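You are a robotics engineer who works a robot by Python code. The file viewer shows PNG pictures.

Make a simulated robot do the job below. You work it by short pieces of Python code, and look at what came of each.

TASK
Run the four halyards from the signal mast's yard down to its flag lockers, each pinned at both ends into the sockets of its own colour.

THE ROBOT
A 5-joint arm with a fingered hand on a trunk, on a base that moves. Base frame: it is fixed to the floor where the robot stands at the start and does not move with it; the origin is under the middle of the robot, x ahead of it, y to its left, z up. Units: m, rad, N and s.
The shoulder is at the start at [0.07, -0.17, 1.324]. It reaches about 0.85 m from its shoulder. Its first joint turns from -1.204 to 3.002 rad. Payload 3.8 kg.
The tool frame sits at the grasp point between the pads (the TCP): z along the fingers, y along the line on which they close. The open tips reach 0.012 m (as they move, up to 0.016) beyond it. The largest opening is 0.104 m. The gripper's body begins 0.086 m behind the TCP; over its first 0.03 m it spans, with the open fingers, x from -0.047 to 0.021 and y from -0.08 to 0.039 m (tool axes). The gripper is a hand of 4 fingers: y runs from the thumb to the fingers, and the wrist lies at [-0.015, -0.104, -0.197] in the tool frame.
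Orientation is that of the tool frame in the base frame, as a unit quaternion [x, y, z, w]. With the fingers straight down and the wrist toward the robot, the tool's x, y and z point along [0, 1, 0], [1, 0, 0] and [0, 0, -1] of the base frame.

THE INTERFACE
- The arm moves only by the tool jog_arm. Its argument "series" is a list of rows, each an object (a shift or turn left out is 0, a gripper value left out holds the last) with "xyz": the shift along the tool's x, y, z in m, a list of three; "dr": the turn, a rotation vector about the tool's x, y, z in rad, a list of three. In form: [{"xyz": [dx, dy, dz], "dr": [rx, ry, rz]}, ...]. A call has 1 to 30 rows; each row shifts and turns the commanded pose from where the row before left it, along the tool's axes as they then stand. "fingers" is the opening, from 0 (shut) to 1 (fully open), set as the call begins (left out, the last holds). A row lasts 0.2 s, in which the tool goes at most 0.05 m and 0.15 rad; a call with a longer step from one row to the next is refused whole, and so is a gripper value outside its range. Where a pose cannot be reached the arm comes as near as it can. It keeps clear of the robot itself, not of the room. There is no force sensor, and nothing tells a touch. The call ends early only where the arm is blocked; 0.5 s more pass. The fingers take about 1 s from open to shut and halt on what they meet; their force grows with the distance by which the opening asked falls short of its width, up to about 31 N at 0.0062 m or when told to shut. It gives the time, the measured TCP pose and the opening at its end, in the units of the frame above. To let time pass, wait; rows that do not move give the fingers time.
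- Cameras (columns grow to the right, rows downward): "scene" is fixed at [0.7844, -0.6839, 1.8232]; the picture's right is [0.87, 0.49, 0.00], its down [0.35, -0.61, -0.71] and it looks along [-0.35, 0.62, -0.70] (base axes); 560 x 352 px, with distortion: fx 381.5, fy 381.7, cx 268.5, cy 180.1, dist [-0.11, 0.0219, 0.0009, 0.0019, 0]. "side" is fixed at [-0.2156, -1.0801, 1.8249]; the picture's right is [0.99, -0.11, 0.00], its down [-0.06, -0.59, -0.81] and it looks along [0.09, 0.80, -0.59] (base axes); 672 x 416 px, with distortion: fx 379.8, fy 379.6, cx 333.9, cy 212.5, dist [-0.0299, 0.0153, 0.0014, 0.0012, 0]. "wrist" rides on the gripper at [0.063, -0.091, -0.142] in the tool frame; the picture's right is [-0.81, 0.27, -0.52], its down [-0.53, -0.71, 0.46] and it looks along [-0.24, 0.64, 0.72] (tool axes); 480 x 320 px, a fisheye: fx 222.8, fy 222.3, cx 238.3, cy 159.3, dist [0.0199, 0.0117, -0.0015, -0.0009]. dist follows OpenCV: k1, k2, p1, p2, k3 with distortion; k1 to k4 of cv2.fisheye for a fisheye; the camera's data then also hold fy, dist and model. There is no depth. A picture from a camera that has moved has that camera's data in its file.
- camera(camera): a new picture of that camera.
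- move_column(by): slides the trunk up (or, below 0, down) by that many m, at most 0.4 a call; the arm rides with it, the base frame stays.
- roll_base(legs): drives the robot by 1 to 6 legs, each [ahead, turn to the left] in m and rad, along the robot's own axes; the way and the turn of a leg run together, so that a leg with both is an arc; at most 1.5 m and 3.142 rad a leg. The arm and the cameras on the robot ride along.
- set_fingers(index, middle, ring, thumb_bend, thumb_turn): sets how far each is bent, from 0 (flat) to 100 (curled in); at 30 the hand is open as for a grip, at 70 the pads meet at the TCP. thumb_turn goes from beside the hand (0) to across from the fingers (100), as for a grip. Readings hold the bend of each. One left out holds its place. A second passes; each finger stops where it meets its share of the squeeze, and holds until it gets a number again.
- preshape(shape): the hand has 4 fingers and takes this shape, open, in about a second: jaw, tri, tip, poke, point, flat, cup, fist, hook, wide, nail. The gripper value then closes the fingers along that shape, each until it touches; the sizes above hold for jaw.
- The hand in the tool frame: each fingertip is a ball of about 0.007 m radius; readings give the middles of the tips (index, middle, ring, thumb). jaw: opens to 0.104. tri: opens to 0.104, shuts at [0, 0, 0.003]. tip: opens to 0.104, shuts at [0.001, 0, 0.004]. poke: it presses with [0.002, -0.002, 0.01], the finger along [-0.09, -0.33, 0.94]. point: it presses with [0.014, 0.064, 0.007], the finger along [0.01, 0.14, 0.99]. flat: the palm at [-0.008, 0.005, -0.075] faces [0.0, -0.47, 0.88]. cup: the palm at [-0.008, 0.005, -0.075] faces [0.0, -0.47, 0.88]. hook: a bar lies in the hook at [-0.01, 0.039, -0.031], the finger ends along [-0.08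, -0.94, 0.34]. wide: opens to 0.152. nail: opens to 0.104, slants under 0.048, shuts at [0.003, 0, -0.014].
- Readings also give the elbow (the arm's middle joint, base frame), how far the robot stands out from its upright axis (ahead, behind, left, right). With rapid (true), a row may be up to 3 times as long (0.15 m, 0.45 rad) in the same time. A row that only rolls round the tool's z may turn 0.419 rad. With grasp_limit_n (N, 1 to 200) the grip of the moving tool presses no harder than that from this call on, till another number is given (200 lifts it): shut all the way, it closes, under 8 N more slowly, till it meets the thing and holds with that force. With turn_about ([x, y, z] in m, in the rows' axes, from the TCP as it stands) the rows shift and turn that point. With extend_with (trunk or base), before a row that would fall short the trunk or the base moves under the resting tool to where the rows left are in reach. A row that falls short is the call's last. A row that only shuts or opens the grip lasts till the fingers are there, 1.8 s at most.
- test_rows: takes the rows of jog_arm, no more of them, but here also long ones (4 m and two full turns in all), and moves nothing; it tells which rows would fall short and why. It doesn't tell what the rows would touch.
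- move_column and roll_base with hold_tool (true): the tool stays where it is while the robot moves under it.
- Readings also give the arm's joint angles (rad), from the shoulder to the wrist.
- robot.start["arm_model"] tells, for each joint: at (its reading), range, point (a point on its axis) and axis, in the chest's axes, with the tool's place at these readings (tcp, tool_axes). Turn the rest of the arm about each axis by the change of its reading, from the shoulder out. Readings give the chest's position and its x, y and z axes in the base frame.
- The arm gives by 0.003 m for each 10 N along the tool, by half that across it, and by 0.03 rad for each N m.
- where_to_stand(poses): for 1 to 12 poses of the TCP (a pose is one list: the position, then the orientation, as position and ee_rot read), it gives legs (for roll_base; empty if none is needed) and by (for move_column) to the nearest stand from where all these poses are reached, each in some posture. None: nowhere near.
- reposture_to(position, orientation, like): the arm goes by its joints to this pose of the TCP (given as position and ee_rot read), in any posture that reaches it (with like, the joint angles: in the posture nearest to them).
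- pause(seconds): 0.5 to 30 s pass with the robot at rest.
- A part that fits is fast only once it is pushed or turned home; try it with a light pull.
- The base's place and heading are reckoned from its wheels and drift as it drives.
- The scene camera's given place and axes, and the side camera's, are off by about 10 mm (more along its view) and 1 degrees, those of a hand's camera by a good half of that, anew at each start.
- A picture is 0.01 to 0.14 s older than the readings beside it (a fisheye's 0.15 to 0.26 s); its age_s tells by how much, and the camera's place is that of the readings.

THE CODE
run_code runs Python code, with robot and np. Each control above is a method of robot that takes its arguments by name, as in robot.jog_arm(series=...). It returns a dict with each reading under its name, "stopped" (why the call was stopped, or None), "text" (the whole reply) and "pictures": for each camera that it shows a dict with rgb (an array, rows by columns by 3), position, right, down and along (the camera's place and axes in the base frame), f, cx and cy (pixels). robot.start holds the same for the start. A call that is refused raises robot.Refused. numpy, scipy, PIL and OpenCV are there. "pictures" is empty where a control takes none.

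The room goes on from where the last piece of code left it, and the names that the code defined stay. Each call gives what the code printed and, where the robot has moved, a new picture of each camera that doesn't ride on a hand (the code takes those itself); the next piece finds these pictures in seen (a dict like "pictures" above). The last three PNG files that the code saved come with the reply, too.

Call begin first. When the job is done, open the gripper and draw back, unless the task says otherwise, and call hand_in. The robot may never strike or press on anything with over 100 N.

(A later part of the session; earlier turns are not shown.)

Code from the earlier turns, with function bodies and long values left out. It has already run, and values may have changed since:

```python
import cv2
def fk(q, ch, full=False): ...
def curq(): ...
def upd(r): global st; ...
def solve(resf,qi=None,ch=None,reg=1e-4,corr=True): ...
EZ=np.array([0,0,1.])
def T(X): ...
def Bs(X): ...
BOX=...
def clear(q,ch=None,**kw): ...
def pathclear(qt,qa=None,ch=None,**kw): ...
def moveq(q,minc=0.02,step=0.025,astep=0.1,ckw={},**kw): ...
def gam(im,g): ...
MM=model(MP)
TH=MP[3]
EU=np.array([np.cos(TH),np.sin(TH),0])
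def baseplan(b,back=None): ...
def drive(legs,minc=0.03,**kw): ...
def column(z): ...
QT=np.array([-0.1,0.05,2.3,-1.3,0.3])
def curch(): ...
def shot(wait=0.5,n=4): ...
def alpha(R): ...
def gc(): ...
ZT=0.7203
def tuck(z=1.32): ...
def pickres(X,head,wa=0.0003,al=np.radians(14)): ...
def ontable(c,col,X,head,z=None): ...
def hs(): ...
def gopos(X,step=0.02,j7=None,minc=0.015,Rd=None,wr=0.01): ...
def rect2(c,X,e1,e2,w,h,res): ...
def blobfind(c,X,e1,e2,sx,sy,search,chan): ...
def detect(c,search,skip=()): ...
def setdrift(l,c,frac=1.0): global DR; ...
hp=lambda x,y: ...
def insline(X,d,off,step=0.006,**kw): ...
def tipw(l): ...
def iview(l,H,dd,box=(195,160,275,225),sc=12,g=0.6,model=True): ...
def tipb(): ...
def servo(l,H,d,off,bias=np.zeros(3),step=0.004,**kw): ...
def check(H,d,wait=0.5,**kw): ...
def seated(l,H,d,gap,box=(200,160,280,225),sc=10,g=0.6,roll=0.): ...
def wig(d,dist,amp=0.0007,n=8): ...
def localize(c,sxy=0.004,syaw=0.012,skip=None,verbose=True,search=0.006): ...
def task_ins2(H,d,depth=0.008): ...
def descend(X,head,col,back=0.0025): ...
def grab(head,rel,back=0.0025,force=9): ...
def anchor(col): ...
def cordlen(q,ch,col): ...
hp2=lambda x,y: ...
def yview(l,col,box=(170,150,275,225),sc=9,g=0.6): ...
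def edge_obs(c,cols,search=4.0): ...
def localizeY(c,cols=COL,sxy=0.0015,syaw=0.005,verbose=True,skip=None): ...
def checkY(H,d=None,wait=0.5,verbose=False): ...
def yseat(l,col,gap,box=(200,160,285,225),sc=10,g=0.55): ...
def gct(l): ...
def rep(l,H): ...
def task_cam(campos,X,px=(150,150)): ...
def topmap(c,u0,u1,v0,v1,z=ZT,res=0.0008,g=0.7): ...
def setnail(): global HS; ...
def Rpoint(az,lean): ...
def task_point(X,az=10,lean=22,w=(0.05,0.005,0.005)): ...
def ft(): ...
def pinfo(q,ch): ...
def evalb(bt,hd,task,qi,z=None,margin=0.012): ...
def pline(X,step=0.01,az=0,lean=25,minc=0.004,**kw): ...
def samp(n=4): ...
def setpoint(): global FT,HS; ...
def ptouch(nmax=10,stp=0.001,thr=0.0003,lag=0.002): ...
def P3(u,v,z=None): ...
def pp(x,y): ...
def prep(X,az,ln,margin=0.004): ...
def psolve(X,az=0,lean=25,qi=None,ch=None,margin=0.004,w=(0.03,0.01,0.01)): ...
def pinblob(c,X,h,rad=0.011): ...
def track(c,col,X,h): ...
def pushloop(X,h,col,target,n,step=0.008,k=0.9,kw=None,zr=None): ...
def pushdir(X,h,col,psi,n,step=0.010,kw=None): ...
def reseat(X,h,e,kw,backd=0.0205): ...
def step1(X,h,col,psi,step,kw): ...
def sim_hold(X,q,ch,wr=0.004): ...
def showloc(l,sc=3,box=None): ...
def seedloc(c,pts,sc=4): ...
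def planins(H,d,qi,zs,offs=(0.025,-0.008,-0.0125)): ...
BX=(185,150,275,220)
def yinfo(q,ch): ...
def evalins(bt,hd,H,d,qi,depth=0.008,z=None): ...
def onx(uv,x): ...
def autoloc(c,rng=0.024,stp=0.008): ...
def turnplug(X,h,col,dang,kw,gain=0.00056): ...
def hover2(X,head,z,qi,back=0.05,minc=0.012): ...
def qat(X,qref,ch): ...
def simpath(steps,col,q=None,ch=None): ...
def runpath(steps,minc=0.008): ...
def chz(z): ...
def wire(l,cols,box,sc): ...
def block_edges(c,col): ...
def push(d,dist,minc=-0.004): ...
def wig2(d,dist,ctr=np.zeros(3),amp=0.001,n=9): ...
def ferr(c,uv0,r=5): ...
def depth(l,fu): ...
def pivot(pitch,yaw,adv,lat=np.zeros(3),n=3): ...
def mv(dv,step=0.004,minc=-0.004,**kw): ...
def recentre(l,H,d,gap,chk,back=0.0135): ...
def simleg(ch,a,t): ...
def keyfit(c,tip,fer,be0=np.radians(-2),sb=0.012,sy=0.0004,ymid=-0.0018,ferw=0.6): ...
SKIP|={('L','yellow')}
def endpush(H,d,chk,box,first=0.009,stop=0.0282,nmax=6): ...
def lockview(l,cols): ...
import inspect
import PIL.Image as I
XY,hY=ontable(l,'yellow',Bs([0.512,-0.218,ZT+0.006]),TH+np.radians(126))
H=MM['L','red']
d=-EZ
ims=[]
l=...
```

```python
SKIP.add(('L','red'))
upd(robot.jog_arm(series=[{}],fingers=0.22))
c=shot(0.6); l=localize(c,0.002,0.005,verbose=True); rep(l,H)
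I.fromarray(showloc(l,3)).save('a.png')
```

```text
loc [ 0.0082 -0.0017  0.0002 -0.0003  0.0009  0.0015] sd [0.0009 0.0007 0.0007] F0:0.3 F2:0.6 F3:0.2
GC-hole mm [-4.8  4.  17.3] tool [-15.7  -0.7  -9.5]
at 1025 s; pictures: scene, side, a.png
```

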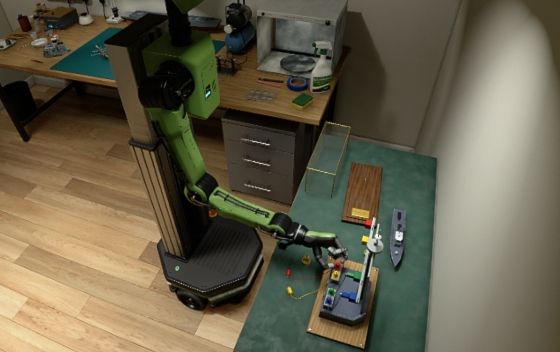

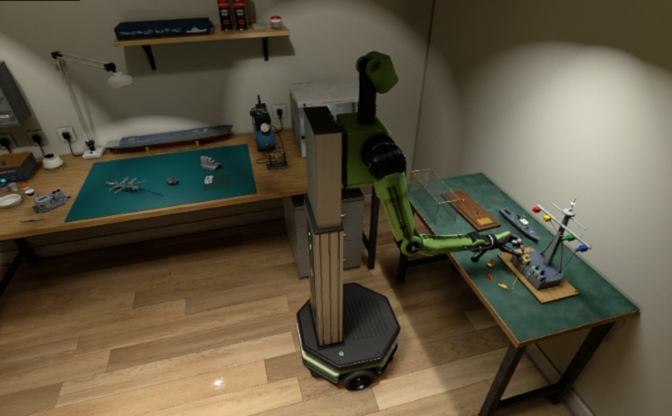

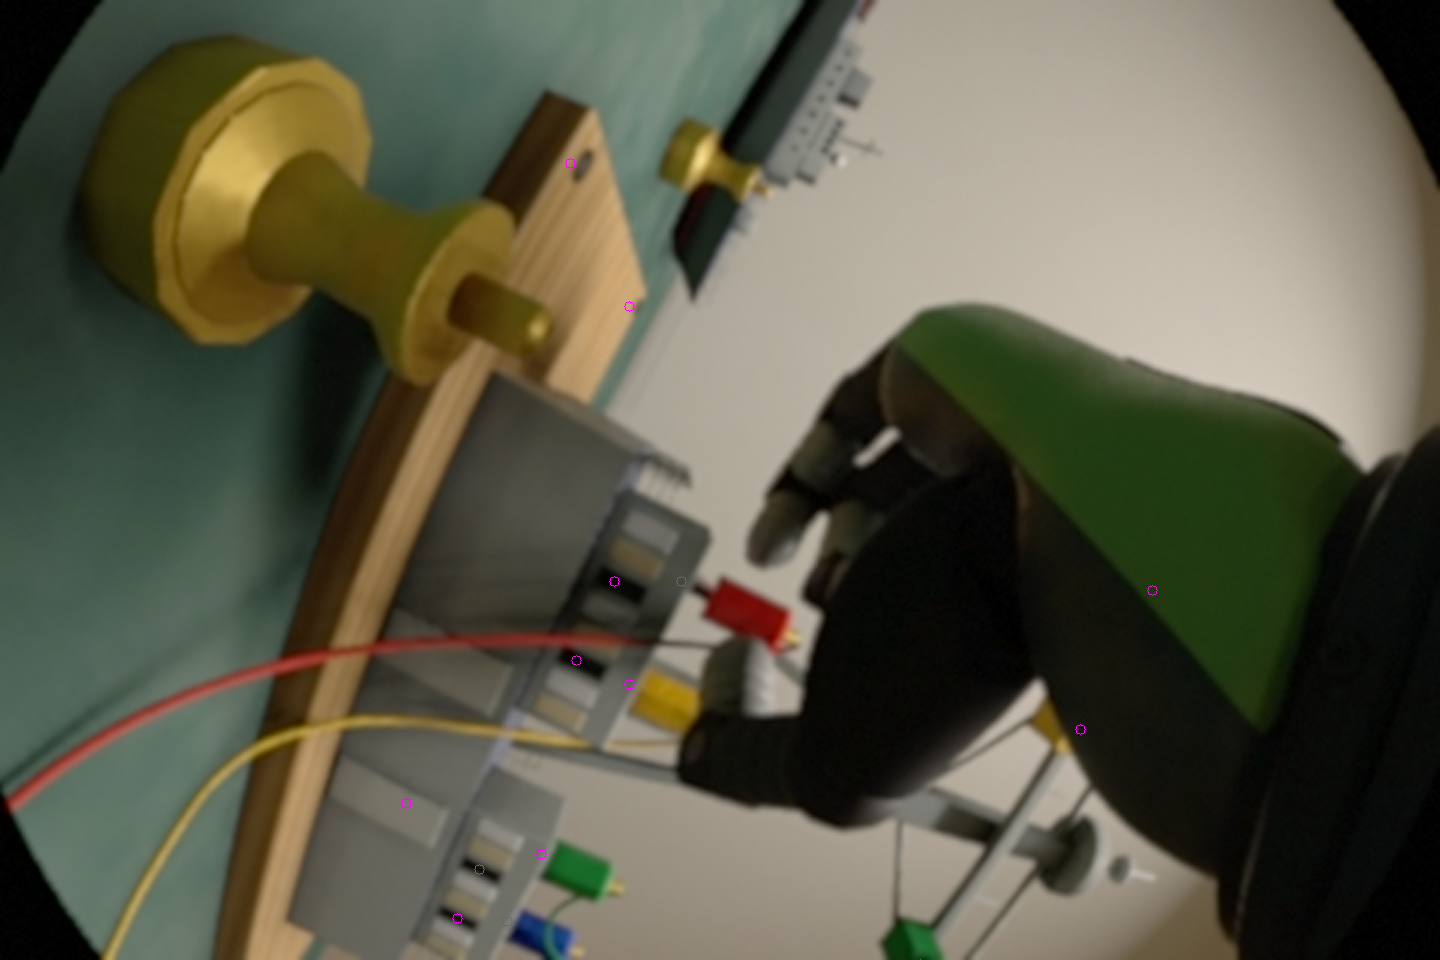

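```python
mv(-d*0.014); c=shot(0.5); im0=cv2.resize(gam(c['rgb'],0.7)[140:290,140:310],None,fx=4,fy=4,interpolation=cv2.INTER_CUBIC)
mv(-d*0.016); c=shot(0.5); l=localize(c,0.002,0.005,verbose=True); rep(l,H)
im1=cv2.resize(gam(c['rgb'],0.7)[140:290,140:310],None,fx=4,fy=4,interpolation=cv2.INTER_CUBIC)
I.fromarray(np.hstack([im0,im1])).save('a.png')
```

```text
loc [-0.0012 -0.0018  0.0006 -0.0002  0.0011  0.0006] sd [0.0005 0.0006 0.0006] S0:0.3 F0:0.2 F2:0.2 F3:0.1
GC-hole mm [-5.2  4.6 45.4] tool [-43.1  -1.3 -15.7]
at 1029 s; pictures: scene, side, a.png
```

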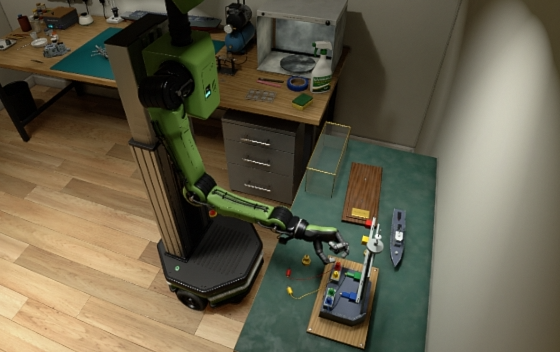

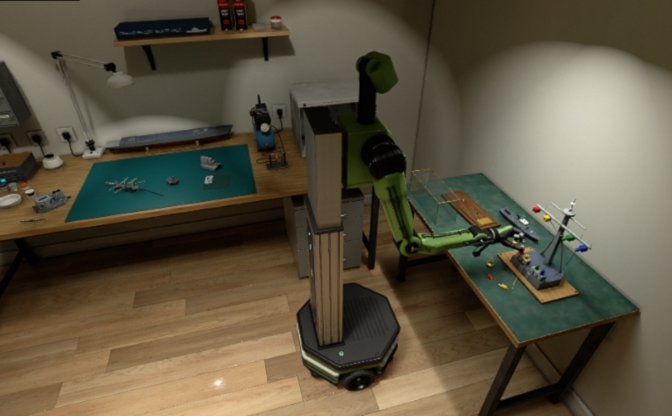

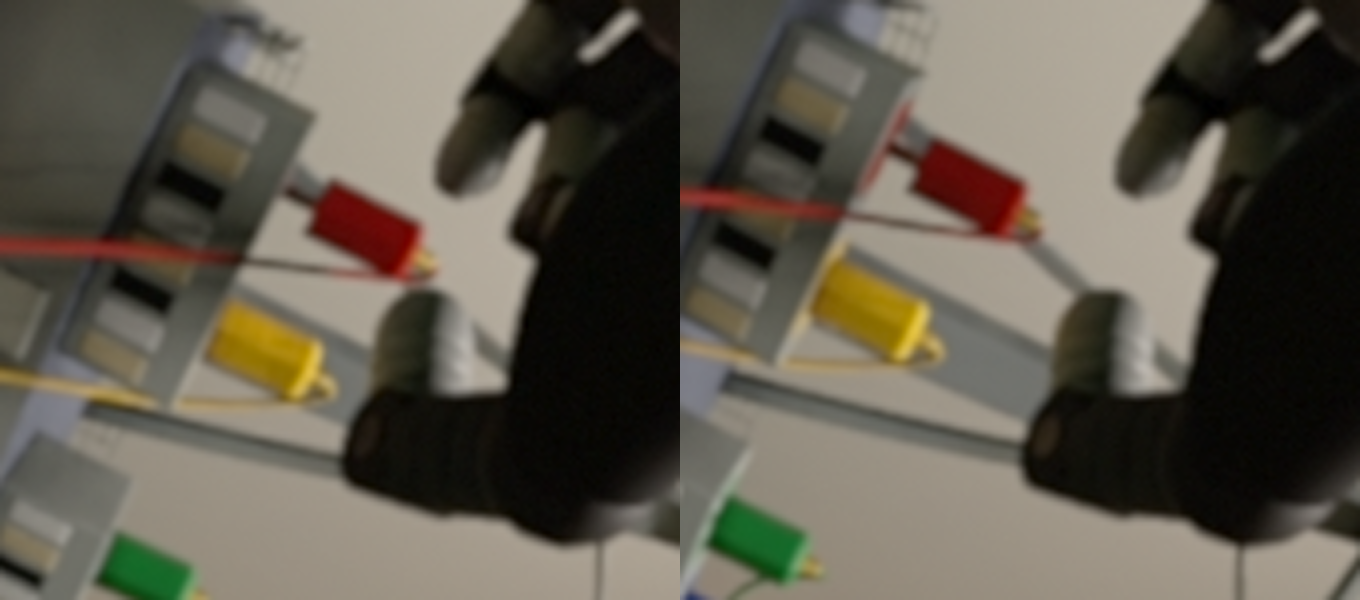

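```python
upd(robot.jog_arm(series=[{}],fingers=0.0,grasp_limit_n=8))
def chk(H,d):
    c=shot(0.5); l=localize(c,0.002,0.005,verbose=True); return l
l=chk(H,d); rep(l,H)
l=recentre(l,H,d,0.005,chk,back=0.036); rep(l,H)
I.fromarray(seated(l,H,d,0.005,box=BX,sc=8)).save('a.png'); print(BX)
```

```text
loc [-0.0005 -0.0017  0.0014 -0.0002  0.0007  0.0007] sd [0.0005 0.0006 0.0006] S0:0.5 F0:0.6 F2:0.2 F3:0.1
GC-hole mm [-5.2  4.4 45.5] tool [-43.2  -1.4 -15.6]
recentre [3.  0.3 7.6]
loc [-0.002  -0.0014  0.0003 -0.0006  0.001   0.0004] sd [0.0004 0.0006 0.0005] S0:0.3 F0:0.2 F2:0.1 F3:0.1
recentre [ 0.1 -0.6  0.4]
loc [-0.0021 -0.0013  0.0006 -0.0007  0.0009  0.0004] sd [0.0004 0.0006 0.0005] S0:0.3 F0:0.2 F2:0.1 F3:0.1
left [ 0.  -0.4  0.4]
GC-hole mm [-0.   0.5 41.1] tool [-40.2  -0.8  -8.4]
(185, 150, 275, 220)
at 1033 s; pictures: scene, side, a.png
```

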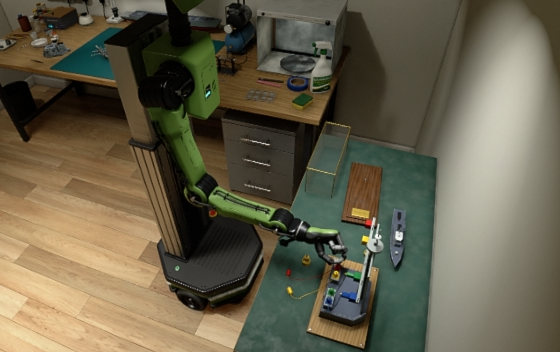

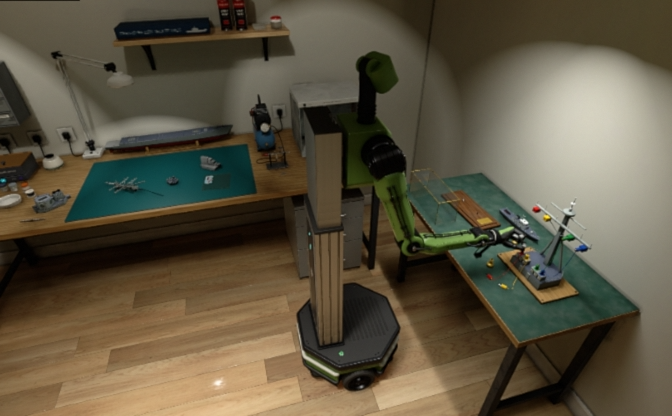

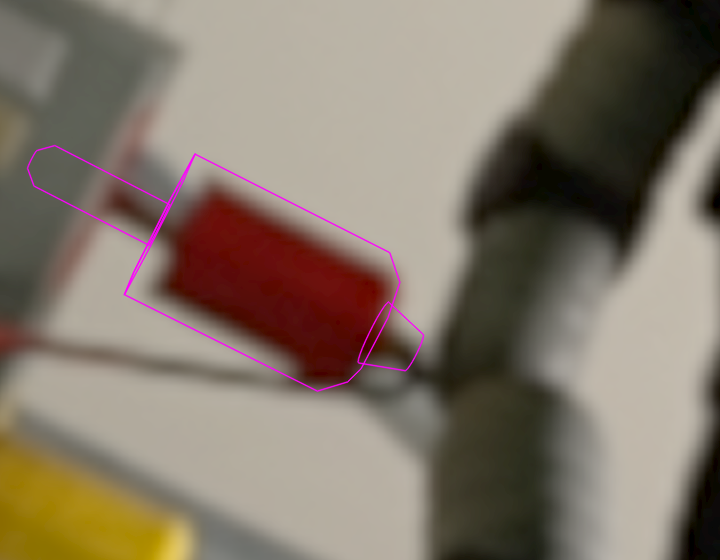

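```python
ims=[]
for s_ in (0.009,0.003,0.002):
    push(d,s_); l=chk(H,d); rep(l,H); ims.append(seated(l,H,d,0.0,box=BX,sc=6))
I.fromarray(np.hstack(ims)).save('a.png')
```

```text
line off [-0.0007 -0.0005 -0.0043]
loc [-0.0008 -0.0028  0.      0.0002  0.0009  0.0016] sd [0.0004 0.0006 0.0007] S0:0.1 F0:0.1 F2:0.2 F3:0.2
GC-hole mm [ 0.8  0.7 35. ] tool [-34.4   0.1  -6.6]
loc [-0.0056 -0.002  -0.0022  0.0001  0.0005  0.0006] sd [0.0004 0.0006 0.0006] S0:0.3 F0:0.3 F2:0.1 F3:0.2
GC-hole mm [ 0.8  1.2 32.7] tool [-32.1   0.7  -6.4]
loc [-0.0057 -0.0021 -0.0017 -0.0008  0.0025  0.0007] sd [0.0004 0.0006 0.0006] S0:0.3 F0:0.3 F2:0.1 F3:0.3
GC-hole mm [ 1.1  0.5 30. ] tool [-29.6   0.3  -5.3]
at 1040 s; pictures: scene, side, a.png
```

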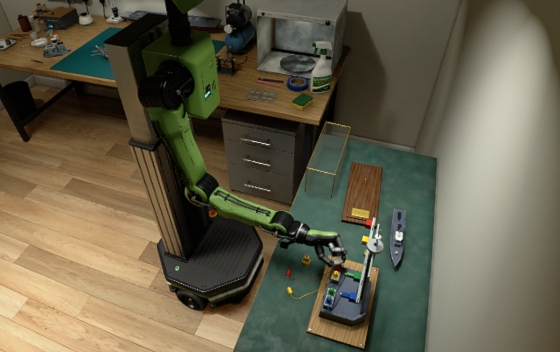

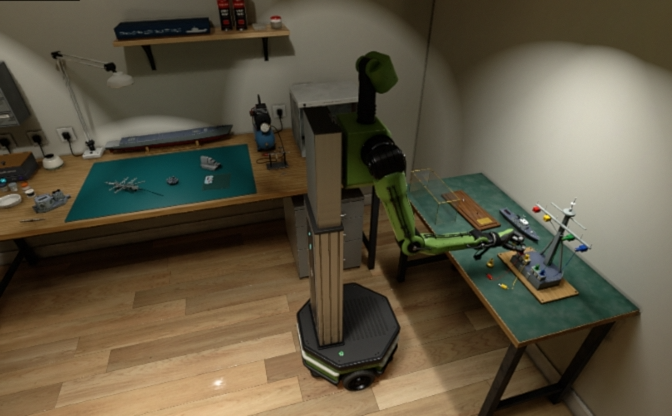

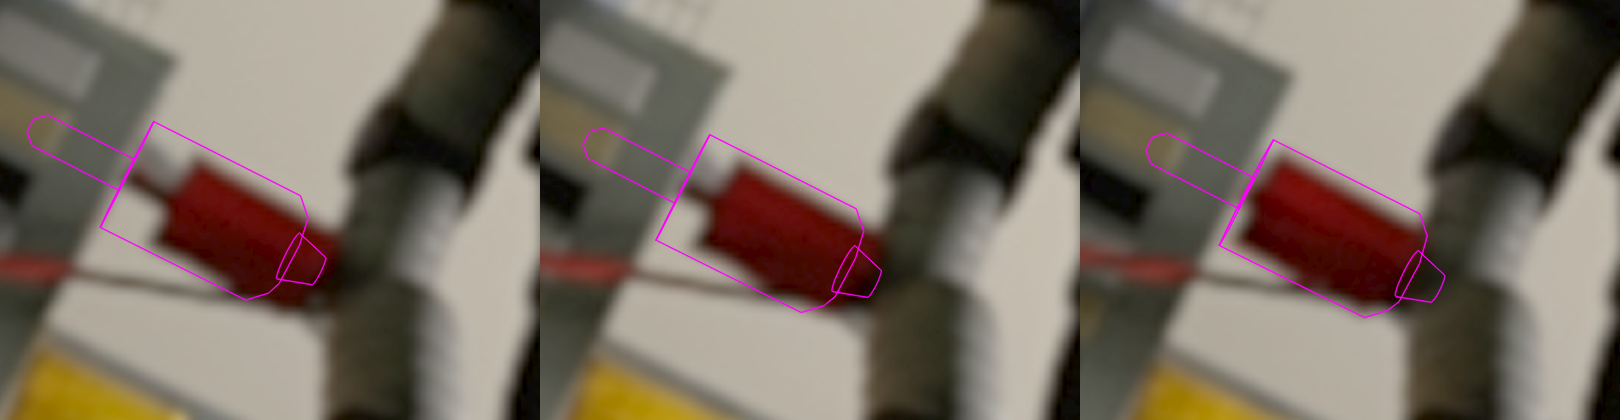

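```python
ims=[]
for s_ in (0.003,0.002):
    push(d,s_); l=chk(H,d); rep(l,H); ims.append(seated(l,H,d,0.0,box=BX,sc=6))
I.fromarray(np.hstack(ims)).save('a.png')
```

```text
loc [-0.0031 -0.0033  0.0012 -0.0011  0.002   0.0014] sd [0.0004 0.0006 0.0007] S0:0.3 F0:0.2 F2:0.1 F3:0.1
GC-hole mm [ 1.3  0.7 28.8] tool [-28.4   0.7  -5. ]
loc [-0.0028 -0.002   0.0007 -0.0005  0.0003  0.0005] sd [0.0004 0.0006 0.0006] S0:0.5 F0:0.3 F2:0.2 F3:0.1
GC-hole mm [ 1.4  1.3 28.5] tool [-28.    1.3  -5.2]
at 1043 s; pictures: scene, side, a.png
```

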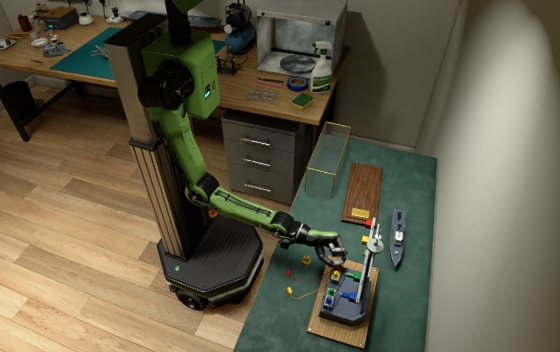

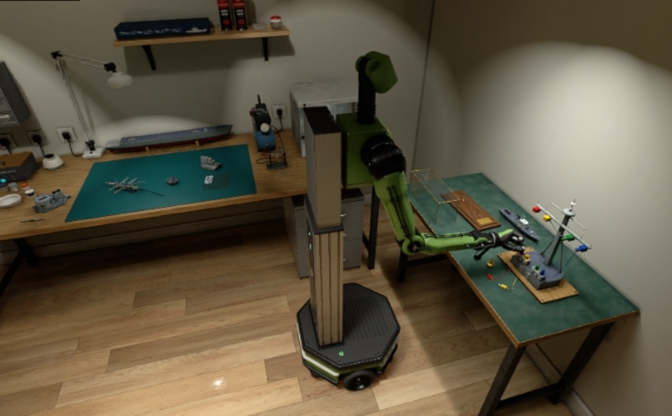

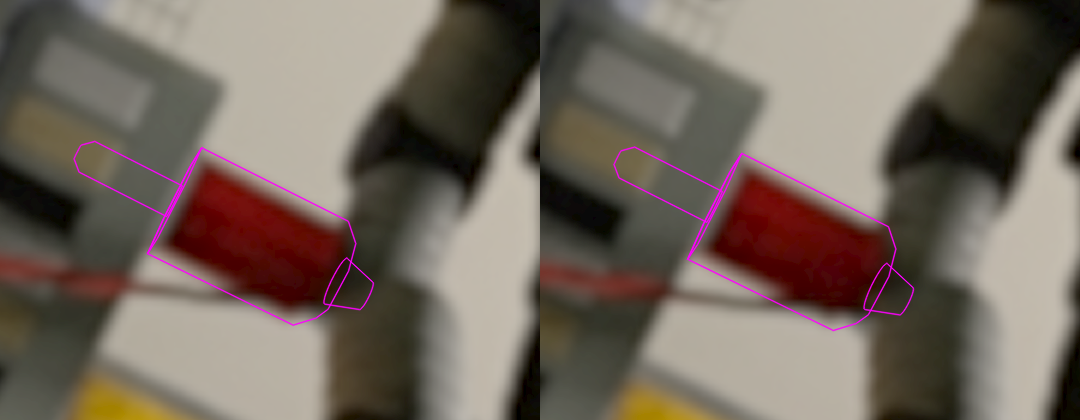

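```python
push(d,0.002); l=chk(H,d); rep(l,H)
mv(-d*0.018); l=chk(H,d); rep(l,H)
I.fromarray(lockview(l,['red','yellow','green','blue'])).save('a.png')
I.fromarray(cv2.resize(gam(l['rgb'],0.7)[150:260,160:270],None,fx=9,fy=9,interpolation=cv2.INTER_CUBIC)).save('b.png')
```

```text
loc [-0.0025 -0.0006  0.0018 -0.0004  0.0013 -0.0001] sd [0.0004 0.0006 0.0005] S0:0.6 F0:0.4 F2:0.2 F3:0.1
GC-hole mm [ 1.9  1.1 28.4] tool [-28.1   1.6  -4.5]
  line off [0.001  0.0029 0.0099]
loc [-0.0037 -0.0028 -0.0001 -0.0021  0.0015  0.0012] sd [0.0004 0.0006 0.0006] S0:0.2 F0:0.1 F2:0.1 F3:0.1
GC-hole mm [ 0.5 -0.1 36.9] tool [-36.3  -0.7  -6.7]
at 1047 s; pictures: scene, side, a.png, b.png
```

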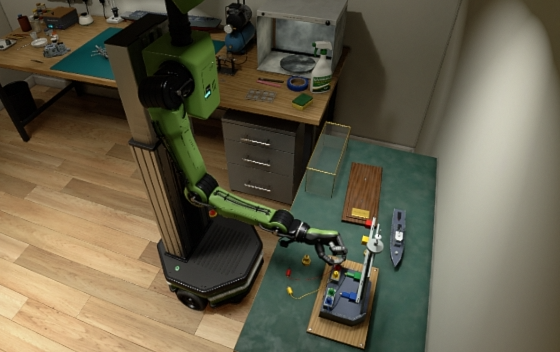

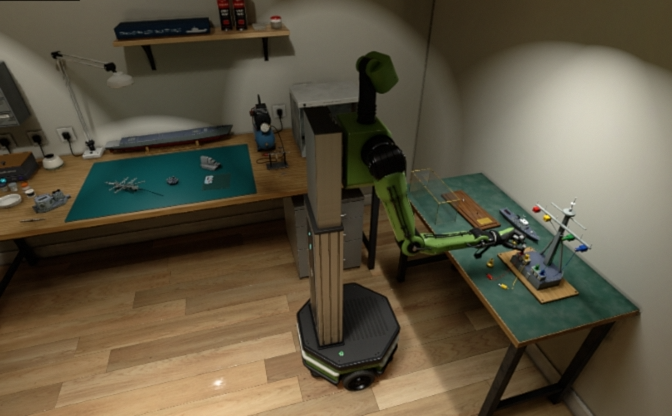

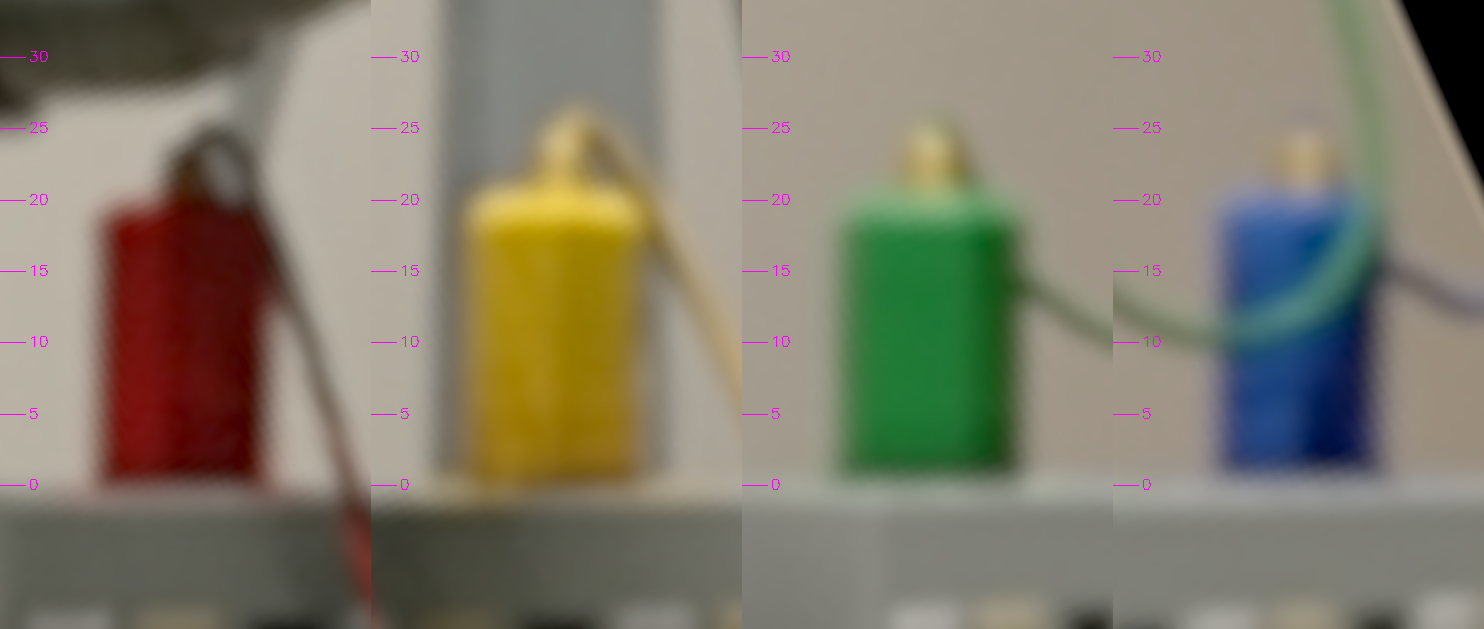

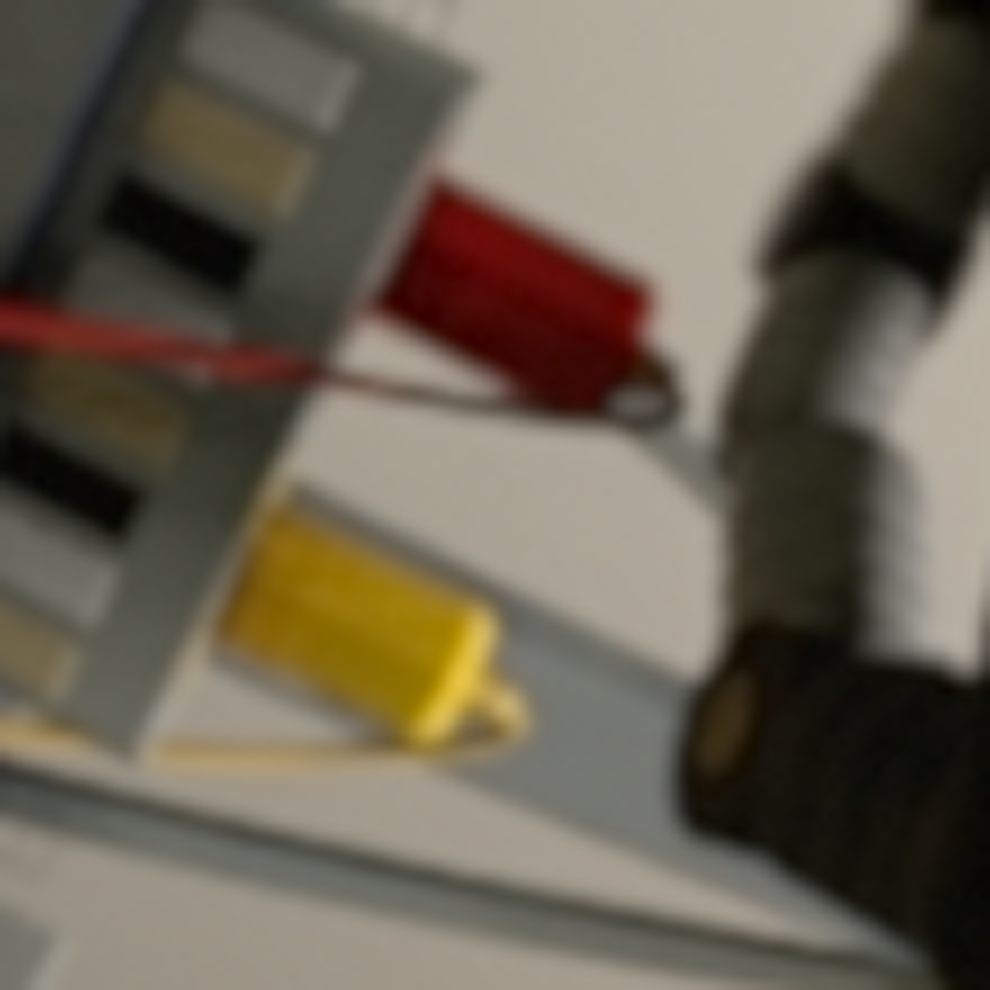

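```python
SKIP.discard(('F',1))
BOX['p_lred']=(np.array([0.63,-0.1365,0.79]),np.array([0.645,-0.1215,0.82]))
mv(-d*0.025,step=0.008); mv(-0.05*EU+0.02*EZ,step=0.015,minc=0.005)
column(1.30)
q=np.array([0.148,0.267,1.796,-1.236,0.63]); print(pathclear(curq(),q))
moveq(q,minc=0.015,step=0.04,astep=0.14)
upd(robot.jog_arm(series=[{}],fingers=0.26))
c=shot(0.7); l=localize(c,0.003,0.006)
I.fromarray(showloc(l,3)).save('a.png')
I.fromarray(topmap(l,0.42,0.62,-0.28,-0.05,z=ZT+0.004,res=0.0003)).save('b.png')
```

```text
(np.float64(0.0743), 2, 'ybyellow')
loc [ 0.0004 -0.0013 -0.0001 -0.0009  0.0009  0.0001] sd [0.0009 0.0009 0.0006] Yy:0.0 S0:0.2 S2:0.4 F0:0.0 F1:0.1
at 1058 s; pictures: scene, side, a.png, b.png
```

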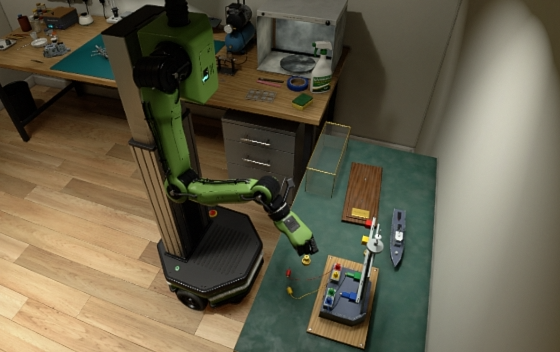

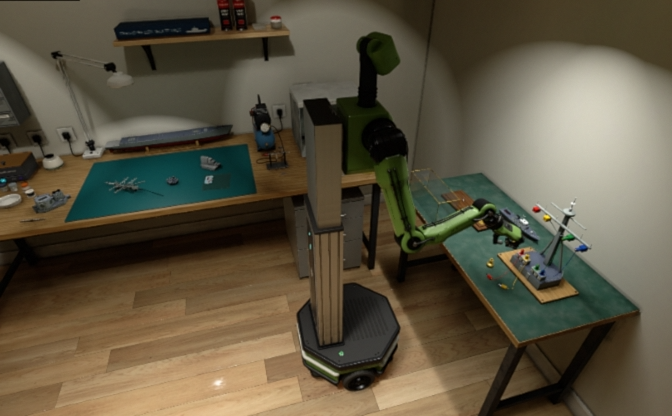

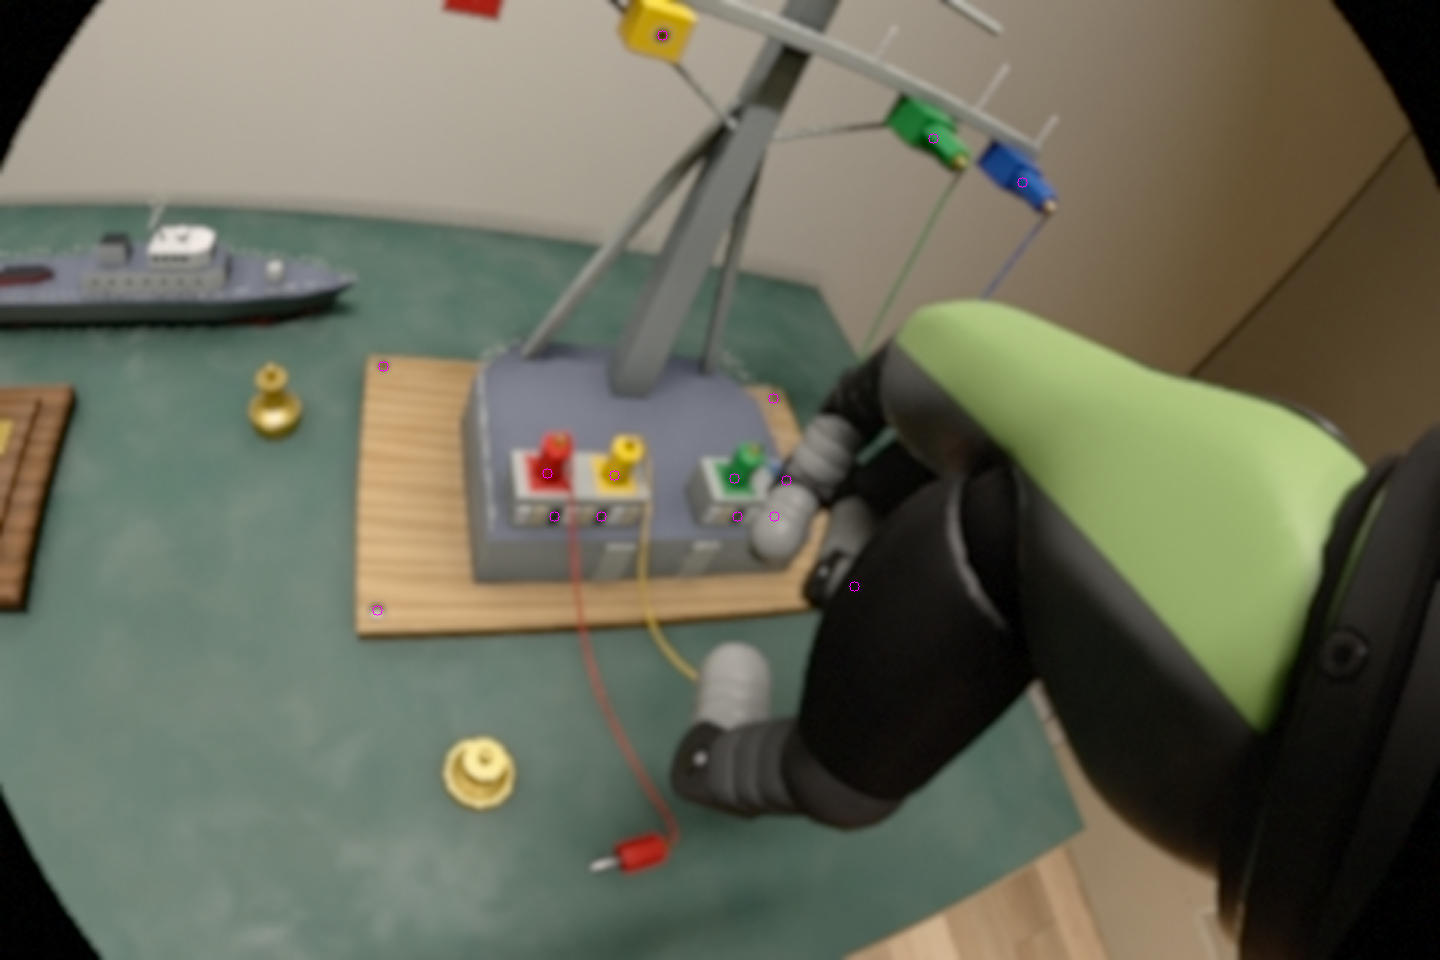

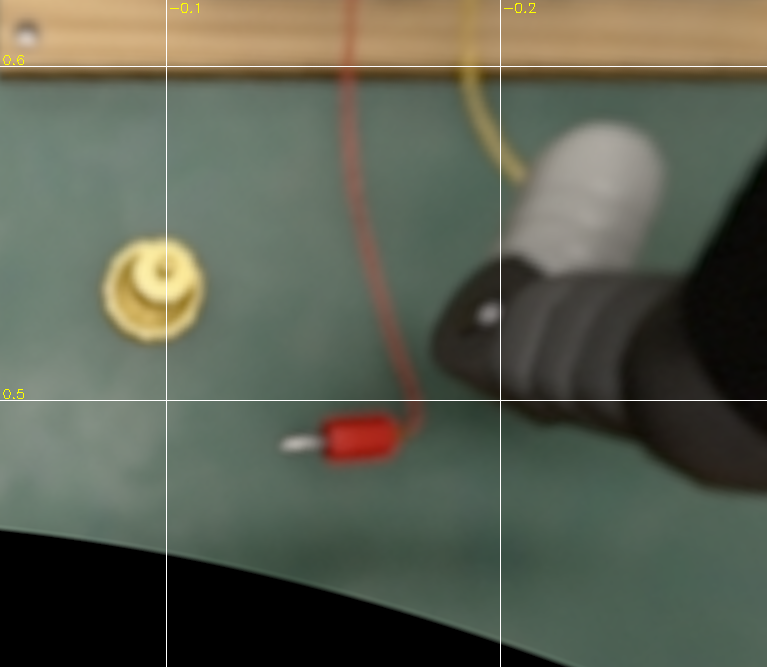

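```python
XRb,hRb=ontable(l,'red',Bs([0.4885,-0.158,ZT+0.006]),TH+np.radians(95)); print(T(XRb),np.degrees(hRb-TH))
HY=MM['Y','yellow']; HR=MM['Y','red']
qi0=[0.39,0.42,1.2,-1.84,2.51]
def pickinfo(bt,hd,X,h,zs=(1.12,1.18,1.24,1.30,1.36)):
    out=[]
    for z in zs:
        ch=np.r_[Bs([bt[0],bt[1],0])[:2],z,TH+np.radians(hd)]
        q,res=solve(pickres(X+[0,0,0.002],h),qi=[-0.1,0.6,1.6,-1.0,0.8],ch=ch); R=fk(q,ch)[1]
        out.append(f"z{z} a={alpha(R):.0f} e={np.abs(res[:6]).max():.4f} c={clear(q,ch,skip_tips=True)[0]:.3f}")
    print('   pick',' | '.join(out),q.round(2))
for bt,hd in [((0.06,-0.328),61),((0.06,-0.38),61),((0.06,-0.33),50),((0.06,-0.28),50),((0.06,-0.40),70)]:
    print(bt,hd)
    for Hh in (HY,):
        q,ch,e=evalins(bt,hd,Hh,EU,qi0); print('  e',e.round(4),end=''); yinfo(q,ch)
    pickinfo(bt,hd,XY,hY)
```

```text
[ 0.4884 -0.1584  0.7263] 95.8066917785855
(0.06, -0.328) 61
  e 0.0  q [ 0.38  0.41  1.17 -1.8   2.51] z 1.46 y [ 0.   -0.97 -0.24] z [ 0.19  0.24 -0.95] []
   pick z1.12 a=-14 e=0.0000 c=-0.001 | z1.18 a=-7 e=0.0000 c=-0.001 | z1.24 a=-1 e=0.0000 c=-0.001 | z1.3 a=2 e=0.0000 c=-0.001 | z1.36 a=4 e=0.0000 c=-0.001 [-0.42  0.41  1.5  -0.51  0.75]
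(0.06, -0.38) 61
  e 0.0  q [ 0.48  0.37  1.14 -1.8   2.52] z 1.44 y [ 0.   -0.95 -0.32] z [ 0.19  0.32 -0.93] []
   pick z1.12 a=-10 e=0.0000 c=-0.001 | z1.18 a=-5 e=0.0000 c=-0.001 | z1.24 a=-1 e=0.0000 c=-0.001 | z1.3 a=2 e=0.0000 c=-0.001 | z1.36 a=4 e=0.0000 c=-0.001 [-0.3   0.33  1.46 -0.57  0.67]
(0.06, -0.33) 50
  e 0.0  q [ 0.45  0.27  1.32 -1.8   2.42] z 1.42 y [ 0.   -0.9  -0.44] z [ 0.19  0.44 -0.88] []
   pick z1.12 a=-9 e=0.0000 c=-0.001 | z1.18 a=-6 e=0.0000 c=-0.001 | z1.24 a=-3 e=0.0000 c=-0.001 | z1.3 a=-1 e=0.0000 c=-0.001 | z1.36 a=-0 e=0.0000 c=-0.001 [-0.25  0.24  1.47 -0.61  0.39]
(0.06, -0.28) 50
  e 0.0  q [ 0.36  0.33  1.34 -1.8   2.41] z 1.44 y [ 0.   -0.93 -0.37] z [ 0.19  0.36 -0.91] []
   pick z1.12 a=-14 e=0.0000 c=-0.001 | z1.18 a=-9 e=0.0000 c=-0.001 | z1.24 a=-6 e=0.0000 c=-0.001 | z1.3 a=-4 e=0.0000 c=-0.001 | z1.36 a=-2 e=0.0000 c=-0.001 [-0.35  0.32  1.52 -0.57  0.45]
(0.06, -0.4) 70
  e 0.0  q [ 0.5   0.46  0.96 -1.8   2.58] z 1.45 y [ 0.   -0.98 -0.18] z [ 0.19  0.18 -0.97] []
   pick z1.12 a=-15 e=0.0000 c=-0.001 | z1.18 a=-6 e=0.0000 c=-0.001 | z1.24 a=2 e=0.0000 c=-0.001 | z1.3 a=7 e=0.0000 c=-0.001 | z1.36 a=9 e=0.0000 c=-0.001 [-0.39  0.44  1.45 -0.49  0.95]
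at 1058 s; pictures: none, as the robot has not moved
```

```python
for bt,hd in [((0.06,-0.44),70),((0.06,-0.44),80),((0.05,-0.40),80),((0.03,-0.38),75),((0.05,-0.36),80),((0.02,-0.44),72),((0.06,-0.40),88)]:
    print(bt,hd)
    q,ch,e=evalins(bt,hd,HY,EU,qi0); print('  e',e.round(4),end=''); yinfo(q,ch)
    pickinfo(bt,hd,XY,hY,zs=(1.24,1.30,1.36,1.42))
BOXs=dict(BOX); BOX['p_yyellow']=(np.array([0.655,-0.1363,0.953]),np.array([0.686,-0.1213,0.968]))
print('RED')
for bt,hd in [((0.06,-0.27),61),((0.06,-0.30),65),((0.06,-0.33),70),((0.05,-0.36),80),((0.10,-0.22),58),((0.06,-0.2),52)]:
    print(bt,hd)
    q,ch,e=evalins(bt,hd,HR,EU,qi0); print('  e',e.round(4),end=''); yinfo(q,ch)
    pickinfo(bt,hd,XRb,hRb,zs=(1.12,1.18,1.24,1.30,1.36))
del BOX['p_yyellow']
```

```text
(0.06, -0.44) 70
  e 0.0  q [ 0.58  0.44  0.93 -1.8   2.58] z 1.43 y [ 0.   -0.97 -0.25] z [ 0.19  0.24 -0.95] []
   pick z1.24 a=1 e=0.0000 c=-0.001 | z1.3 a=6 e=0.0000 c=-0.001 | z1.36 a=8 e=0.0000 c=-0.001 | z1.42 a=10 e=0.0000 c=-0.001 [-0.16  0.32  1.05 -0.29  0.82]
(0.06, -0.44) 80
  e 0.0  q [ 0.58  0.56  0.71 -1.8   2.6 ] z 1.45 y [-0.   -1.   -0.05] z [ 0.19  0.05 -0.98] []
   pick z1.24 a=6 e=0.0010 c=-0.001 | z1.3 a=25 e=0.0011 c=-0.001 | z1.36 a=19 e=0.0000 c=-0.001 | z1.42 a=17 e=0.0000 c=-0.001 [-0.3   0.43  1.   -0.09  1.14]
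(0.05, -0.4) 80
  e 0.0  q [ 0.51  0.59  0.71 -1.8   2.58] z 1.46 y [-0.   -1.    0.02] z [ 0.19 -0.02 -0.98] []
   pick z1.24 a=-1 e=0.0041 c=-0.001 | z1.3 a=13 e=0.0049 c=-0.001 | z1.36 a=27 e=0.0000 c=-0.002 | z1.42 a=18 e=0.0000 c=-0.001 [-0.37  0.46  0.98  0.    1.2 ]
(0.03, -0.38) 75
  e 0.0  q [ 0.52  0.58  0.8  -1.8   2.53] z 1.44 y [-0.   -1.   -0.04] z [ 0.19  0.04 -0.98] []
   pick z1.24 a=2 e=0.0009 c=-0.001 | z1.3 a=12 e=0.0000 c=-0.001 | z1.36 a=10 e=0.0000 c=-0.001 | z1.42 a=9 e=0.0000 c=-0.001 [-0.32  0.46  1.04 -0.17  1.02]
(0.05, -0.36) 80
  e 0.0  q [ 0.43  0.61  0.74 -1.82  2.57] z 1.47 y [-0.   -0.99  0.1 ] z [ 0.19 -0.1  -0.98] []
   pick z1.24 a=-7 e=0.0080 c=-0.002 | z1.3 a=5 e=0.0095 c=-0.003 | z1.36 a=37 e=0.0000 c=-0.009 | z1.42 a=21 e=0.0000 c=-0.001 [-0.43  0.48  0.93  0.16  1.26]
(0.02, -0.44) 72
  e 0.0  q [ 0.68  0.53  0.81 -1.8   2.51] z 1.4 y [-0.   -0.98 -0.21] z [ 0.19  0.21 -0.96] []
   pick z1.24 a=-6 e=0.0000 c=-0.001 | z1.3 a=-0 e=0.0000 c=-0.001 | z1.36 a=4 e=0.0000 c=-0.001 | z1.42 a=6 e=0.0000 c=-0.001 [-0.11  0.38  0.96 -0.3   0.83]
(0.06, -0.4) 88
  e 0.0003  q [ 0.47  0.68  0.61 -1.89  2.58] z 1.44 y [ 0.   -0.98  0.21] z [ 0.19 -0.21 -0.96] []
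   pick z1.24 a=-11 e=0.0073 c=-0.001 | z1.3 a=-2 e=0.0116 c=-0.003 | z1.36 a=56 e=0.0000 c=-0.020 | z1.42 a=36 e=0.0000 c=-0.008 [-0.32  0.46  0.51  0.62  1.48]
RED
(0.06, -0.27) 61
  e 0.0  q [ 0.39  0.41  1.17 -1.8   2.51] z 1.46 y [ 0.   -0.97 -0.24] z [ 0.19  0.24 -0.95] [(3, 'p_yyellow', 0.004)]
   pick z1.12 a=11 e=0.0020 c=-0.000 | z1.18 a=13 e=0.0080 c=-0.001 | z1.24 a=18 e=0.0118 c=-0.002 | z1.3 a=29 e=0.0121 c=-0.006 | z1.36 a=75 e=0.0000 c=-0.030 [-0.03  0.27  0.15  1.23  1.69]
(0.06, -0.3) 65
  e 0.0  q [ 0.43  0.43  1.08 -1.8   2.55] z 1.46 y [ 0.   -0.98 -0.21] z [ 0.19  0.21 -0.96] [(3, 'p_yyellow', 0.005)]
   pick z1.12 a=11 e=0.0019 c=-0.000 | z1.18 a=12 e=0.0084 c=-0.001 | z1.24 a=16 e=0.0128 c=-0.002 | z1.3 a=24 e=0.0146 c=-0.003 | z1.36 a=74 e=0.0045 c=-0.030 [0.03 0.28 0.05 1.25 1.7 ]
(0.06, -0.33) 70
  e 0.0  q [ 0.48  0.47  0.96 -1.8   2.57] z 1.46 y [ 0.   -0.99 -0.16] z [ 0.19  0.16 -0.97] [(3, 'p_yyellow', 0.007)]
   pick z1.12 a=10 e=0.0010 c=-0.000 | z1.18 a=10 e=0.0080 c=-0.001 | z1.24 a=12 e=0.0134 c=-0.002 | z1.3 a=17 e=0.0167 c=-0.003 | z1.36 a=28 e=0.0170 c=-0.006 [-0.46  0.42  1.46 -0.41  1.53]
(0.05, -0.36) 80
  e 0.0  q [ 0.56  0.59  0.7  -1.8   2.58] z 1.45 y [-0.   -1.   -0.01] z [ 0.19  0.01 -0.98] []
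   pick z1.12 a=16 e=0.0000 c=-0.001 | z1.18 a=1 e=0.0016 c=-0.000 | z1.24 a=2 e=0.0090 c=-0.001 | z1.3 a=4 e=0.0150 c=-0.003 | z1.36 a=8 e=0.0196 c=-0.004 [-0.42  0.49  1.52 -0.91  1.57]
(0.1, -0.22) 58
  e 0.0002  q [ 0.21  0.39  1.41 -1.86  2.54] z 1.47 y [ 0.   -0.97 -0.24] z [ 0.19  0.24 -0.95] [(3, 'p_yyellow', 0.004)]
   pick z1.12 a=-6 e=0.0144 c=-0.010 | z1.18 a=10 e=0.0139 c=-0.002 | z1.24 a=16 e=0.0166 c=-0.004 | z1.3 a=94 e=0.0014 c=-0.065 | z1.36 a=75 e=0.0000 c=-0.030 [-0.21  0.26  0.38  1.2   1.67]
(0.06, -0.2) 52
  e 0.0  q [ 0.32  0.38  1.33 -1.8   2.42] z 1.45 y [ 0.   -0.95 -0.3 ] z [ 0.19  0.3  -0.94] [(3, 'p_yyellow', 0.001)]
   pick z1.12 a=9 e=0.0008 c=-0.001 | z1.18 a=13 e=0.0060 c=-0.001 | z1.24 a=21 e=0.0079 c=-0.002 | z1.3 a=70 e=0.0000 c=-0.027 | z1.36 a=44 e=0.0000 c=-0.013 [-0.49  0.36  1.24  0.19  1.41]
at 1058 s; pictures: none, as the robot has not moved
```

```python
for bt,hd in [((0.06,-0.44),76),((0.06,-0.44),78),((0.06,-0.42),76)]:
    print(bt,hd)
    q,ch,e=evalins(bt,hd,HY,EU,qi0); print('  Y e',e.round(4),end=''); yinfo(q,ch)
    pickinfo(bt,hd,XY,hY,zs=(1.26,1.30,1.34,1.38,1.42))
    BOX['p_yyellow']=(np.array([0.655,-0.1363,0.953]),np.array([0.686,-0.1213,0.968]))
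    q,ch,e=evalins(bt,hd,HR,EU,qi0); print('  R e',e.round(4),end=''); yinfo(q,ch)
    del BOX['p_yyellow']
    pickinfo(bt,hd,XRb,hRb,zs=(1.08,1.12,1.15,1.18,1.24))
    pickinfo(bt,hd,XRb,hRb+0.2,zs=(1.08,1.12,1.15,1.18,1.24))
print(QT)
```

```text
(0.06, -0.44) 76
  Y e 0.0  q [ 0.58  0.52  0.8  -1.8   2.6 ] z 1.44 y [-0.   -0.99 -0.13] z [ 0.19  0.12 -0.97] []
   pick z1.26 a=6 e=0.0000 c=-0.001 | z1.3 a=10 e=0.0000 c=-0.001 | z1.34 a=12 e=0.0000 c=-0.001 | z1.38 a=13 e=0.0000 c=-0.001 | z1.42 a=13 e=0.0000 c=-0.001 [-0.24  0.39  1.04 -0.2   1.  ]
  R e 0.0  q [ 0.71  0.49  0.77 -1.8   2.6 ] z 1.4 y [-0.   -0.97 -0.24] z [ 0.19  0.23 -0.95] [(3, 'p_yyellow', 0.004)]
   pick z1.08 a=10 e=0.0000 c=-0.001 | z1.12 a=18 e=0.0026 c=-0.000 | z1.15 a=17 e=0.0057 c=-0.001 | z1.18 a=17 e=0.0086 c=-0.001 | z1.24 a=19 e=0.0135 c=-0.002 [-0.34  0.51  1.9  -1.15  1.58]
   pick z1.08 a=-1 e=0.0000 c=-0.001 | z1.12 a=5 e=0.0000 c=-0.001 | z1.15 a=13 e=0.0000 c=-0.001 | z1.18 a=19 e=0.0023 c=-0.000 | z1.24 a=23 e=0.0064 c=-0.001 [-0.42  0.55  1.88 -0.91  1.52]
(0.06, -0.44) 78
  Y e 0.0  q [ 0.58  0.54  0.76 -1.8   2.6 ] z 1.44 y [-0.   -1.   -0.09] z [ 0.19  0.09 -0.98] []
   pick z1.26 a=10 e=0.0000 c=-0.001 | z1.3 a=14 e=0.0000 c=-0.001 | z1.34 a=15 e=0.0000 c=-0.001 | z1.38 a=15 e=0.0000 c=-0.001 | z1.42 a=15 e=0.0000 c=-0.001 [-0.27  0.41  1.03 -0.15  1.07]
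  R e 0.0  q [ 0.71  0.52  0.73 -1.8   2.6 ] z 1.4 y [-0.   -0.98 -0.2 ] z [ 0.19  0.2  -0.96] [(3, 'p_yyellow', 0.006)]
   pick z1.08 a=3 e=0.0000 c=-0.001 | z1.12 a=15 e=0.0011 c=-0.000 | z1.15 a=15 e=0.0044 c=-0.001 | z1.18 a=14 e=0.0076 c=-0.001 | z1.24 a=15 e=0.0130 c=-0.002 [-0.35  0.53  1.91 -1.22  1.6 ]
   pick z1.08 a=-5 e=0.0000 c=-0.001 | z1.12 a=1 e=0.0000 c=-0.001 | z1.15 a=9 e=0.0000 c=-0.001 | z1.18 a=16 e=0.0021 c=-0.000 | z1.24 a=19 e=0.0069 c=-0.001 [-0.43  0.58  1.9  -0.99  1.53]
(0.06, -0.42) 76
  Y e 0.0  q [ 0.53  0.52  0.81 -1.8   2.59] z 1.45 y [-0.   -1.   -0.09] z [ 0.19  0.09 -0.98] []
   pick z1.26 a=13 e=0.0000 c=-0.001 | z1.3 a=14 e=0.0000 c=-0.001 | z1.34 a=14 e=0.0000 c=-0.001 | z1.38 a=14 e=0.0000 c=-0.001 | z1.42 a=14 e=0.0000 c=-0.001 [-0.29  0.41  1.06 -0.17  1.03]
  R e 0.0  q [ 0.66  0.5   0.79 -1.8   2.6 ] z 1.42 y [-0.   -0.98 -0.2 ] z [ 0.19  0.2  -0.96] [(3, 'p_yyellow', 0.006)]
   pick z1.08 a=4 e=0.0000 c=-0.001 | z1.12 a=15 e=0.0015 c=-0.000 | z1.15 a=15 e=0.0049 c=-0.001 | z1.18 a=15 e=0.0080 c=-0.001 | z1.24 a=16 e=0.0133 c=-0.002 [-0.39  0.53  1.93 -1.19  1.59]
   pick z1.08 a=-4 e=0.0000 c=-0.001 | z1.12 a=2 e=0.0000 c=-0.001 | z1.15 a=10 e=0.0000 c=-0.001 | z1.18 a=16 e=0.0025 c=-0.000 | z1.24 a=19 e=0.0070 c=-0.001 [-0.46  0.58  1.92 -0.96  1.52]
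[-0.1   0.05  2.3  -1.3   0.3 ]
at 1058 s; pictures: none, as the robot has not moved
```

```python
tuck(1.40); print(T(gc()))
b=np.r_[Bs([0.06,-0.425,0])[:2],TH+np.radians(76.5)]
legs=baseplan(b,back=True); drive(legs)
print(T(np.r_[curch()[:2],0]),np.degrees(curch()[3]-TH),T(gc()))
```

```text
[ 0.4488 -0.0307  1.0558]
legs [[0.0, 1.735], [-0.578, 0.0], [0.0, -0.353]] (np.float64(0.1399), 3, 'spray') [ 0.1294 -0.4092  1.3973  1.5012]
t 1070.5 p [0.3161 0.0427 1.0396] q [-0.098  0.045  2.3   -1.3    0.297] ch [ 0.1288 -0.4136  1.3976  1.509 ] w 0.027 stop None
[ 0.0587 -0.4292  0.    ] 76.94580147518296 [ 0.3177 -0.0135  1.0542]
at 1071 s; pictures: scene, side
```

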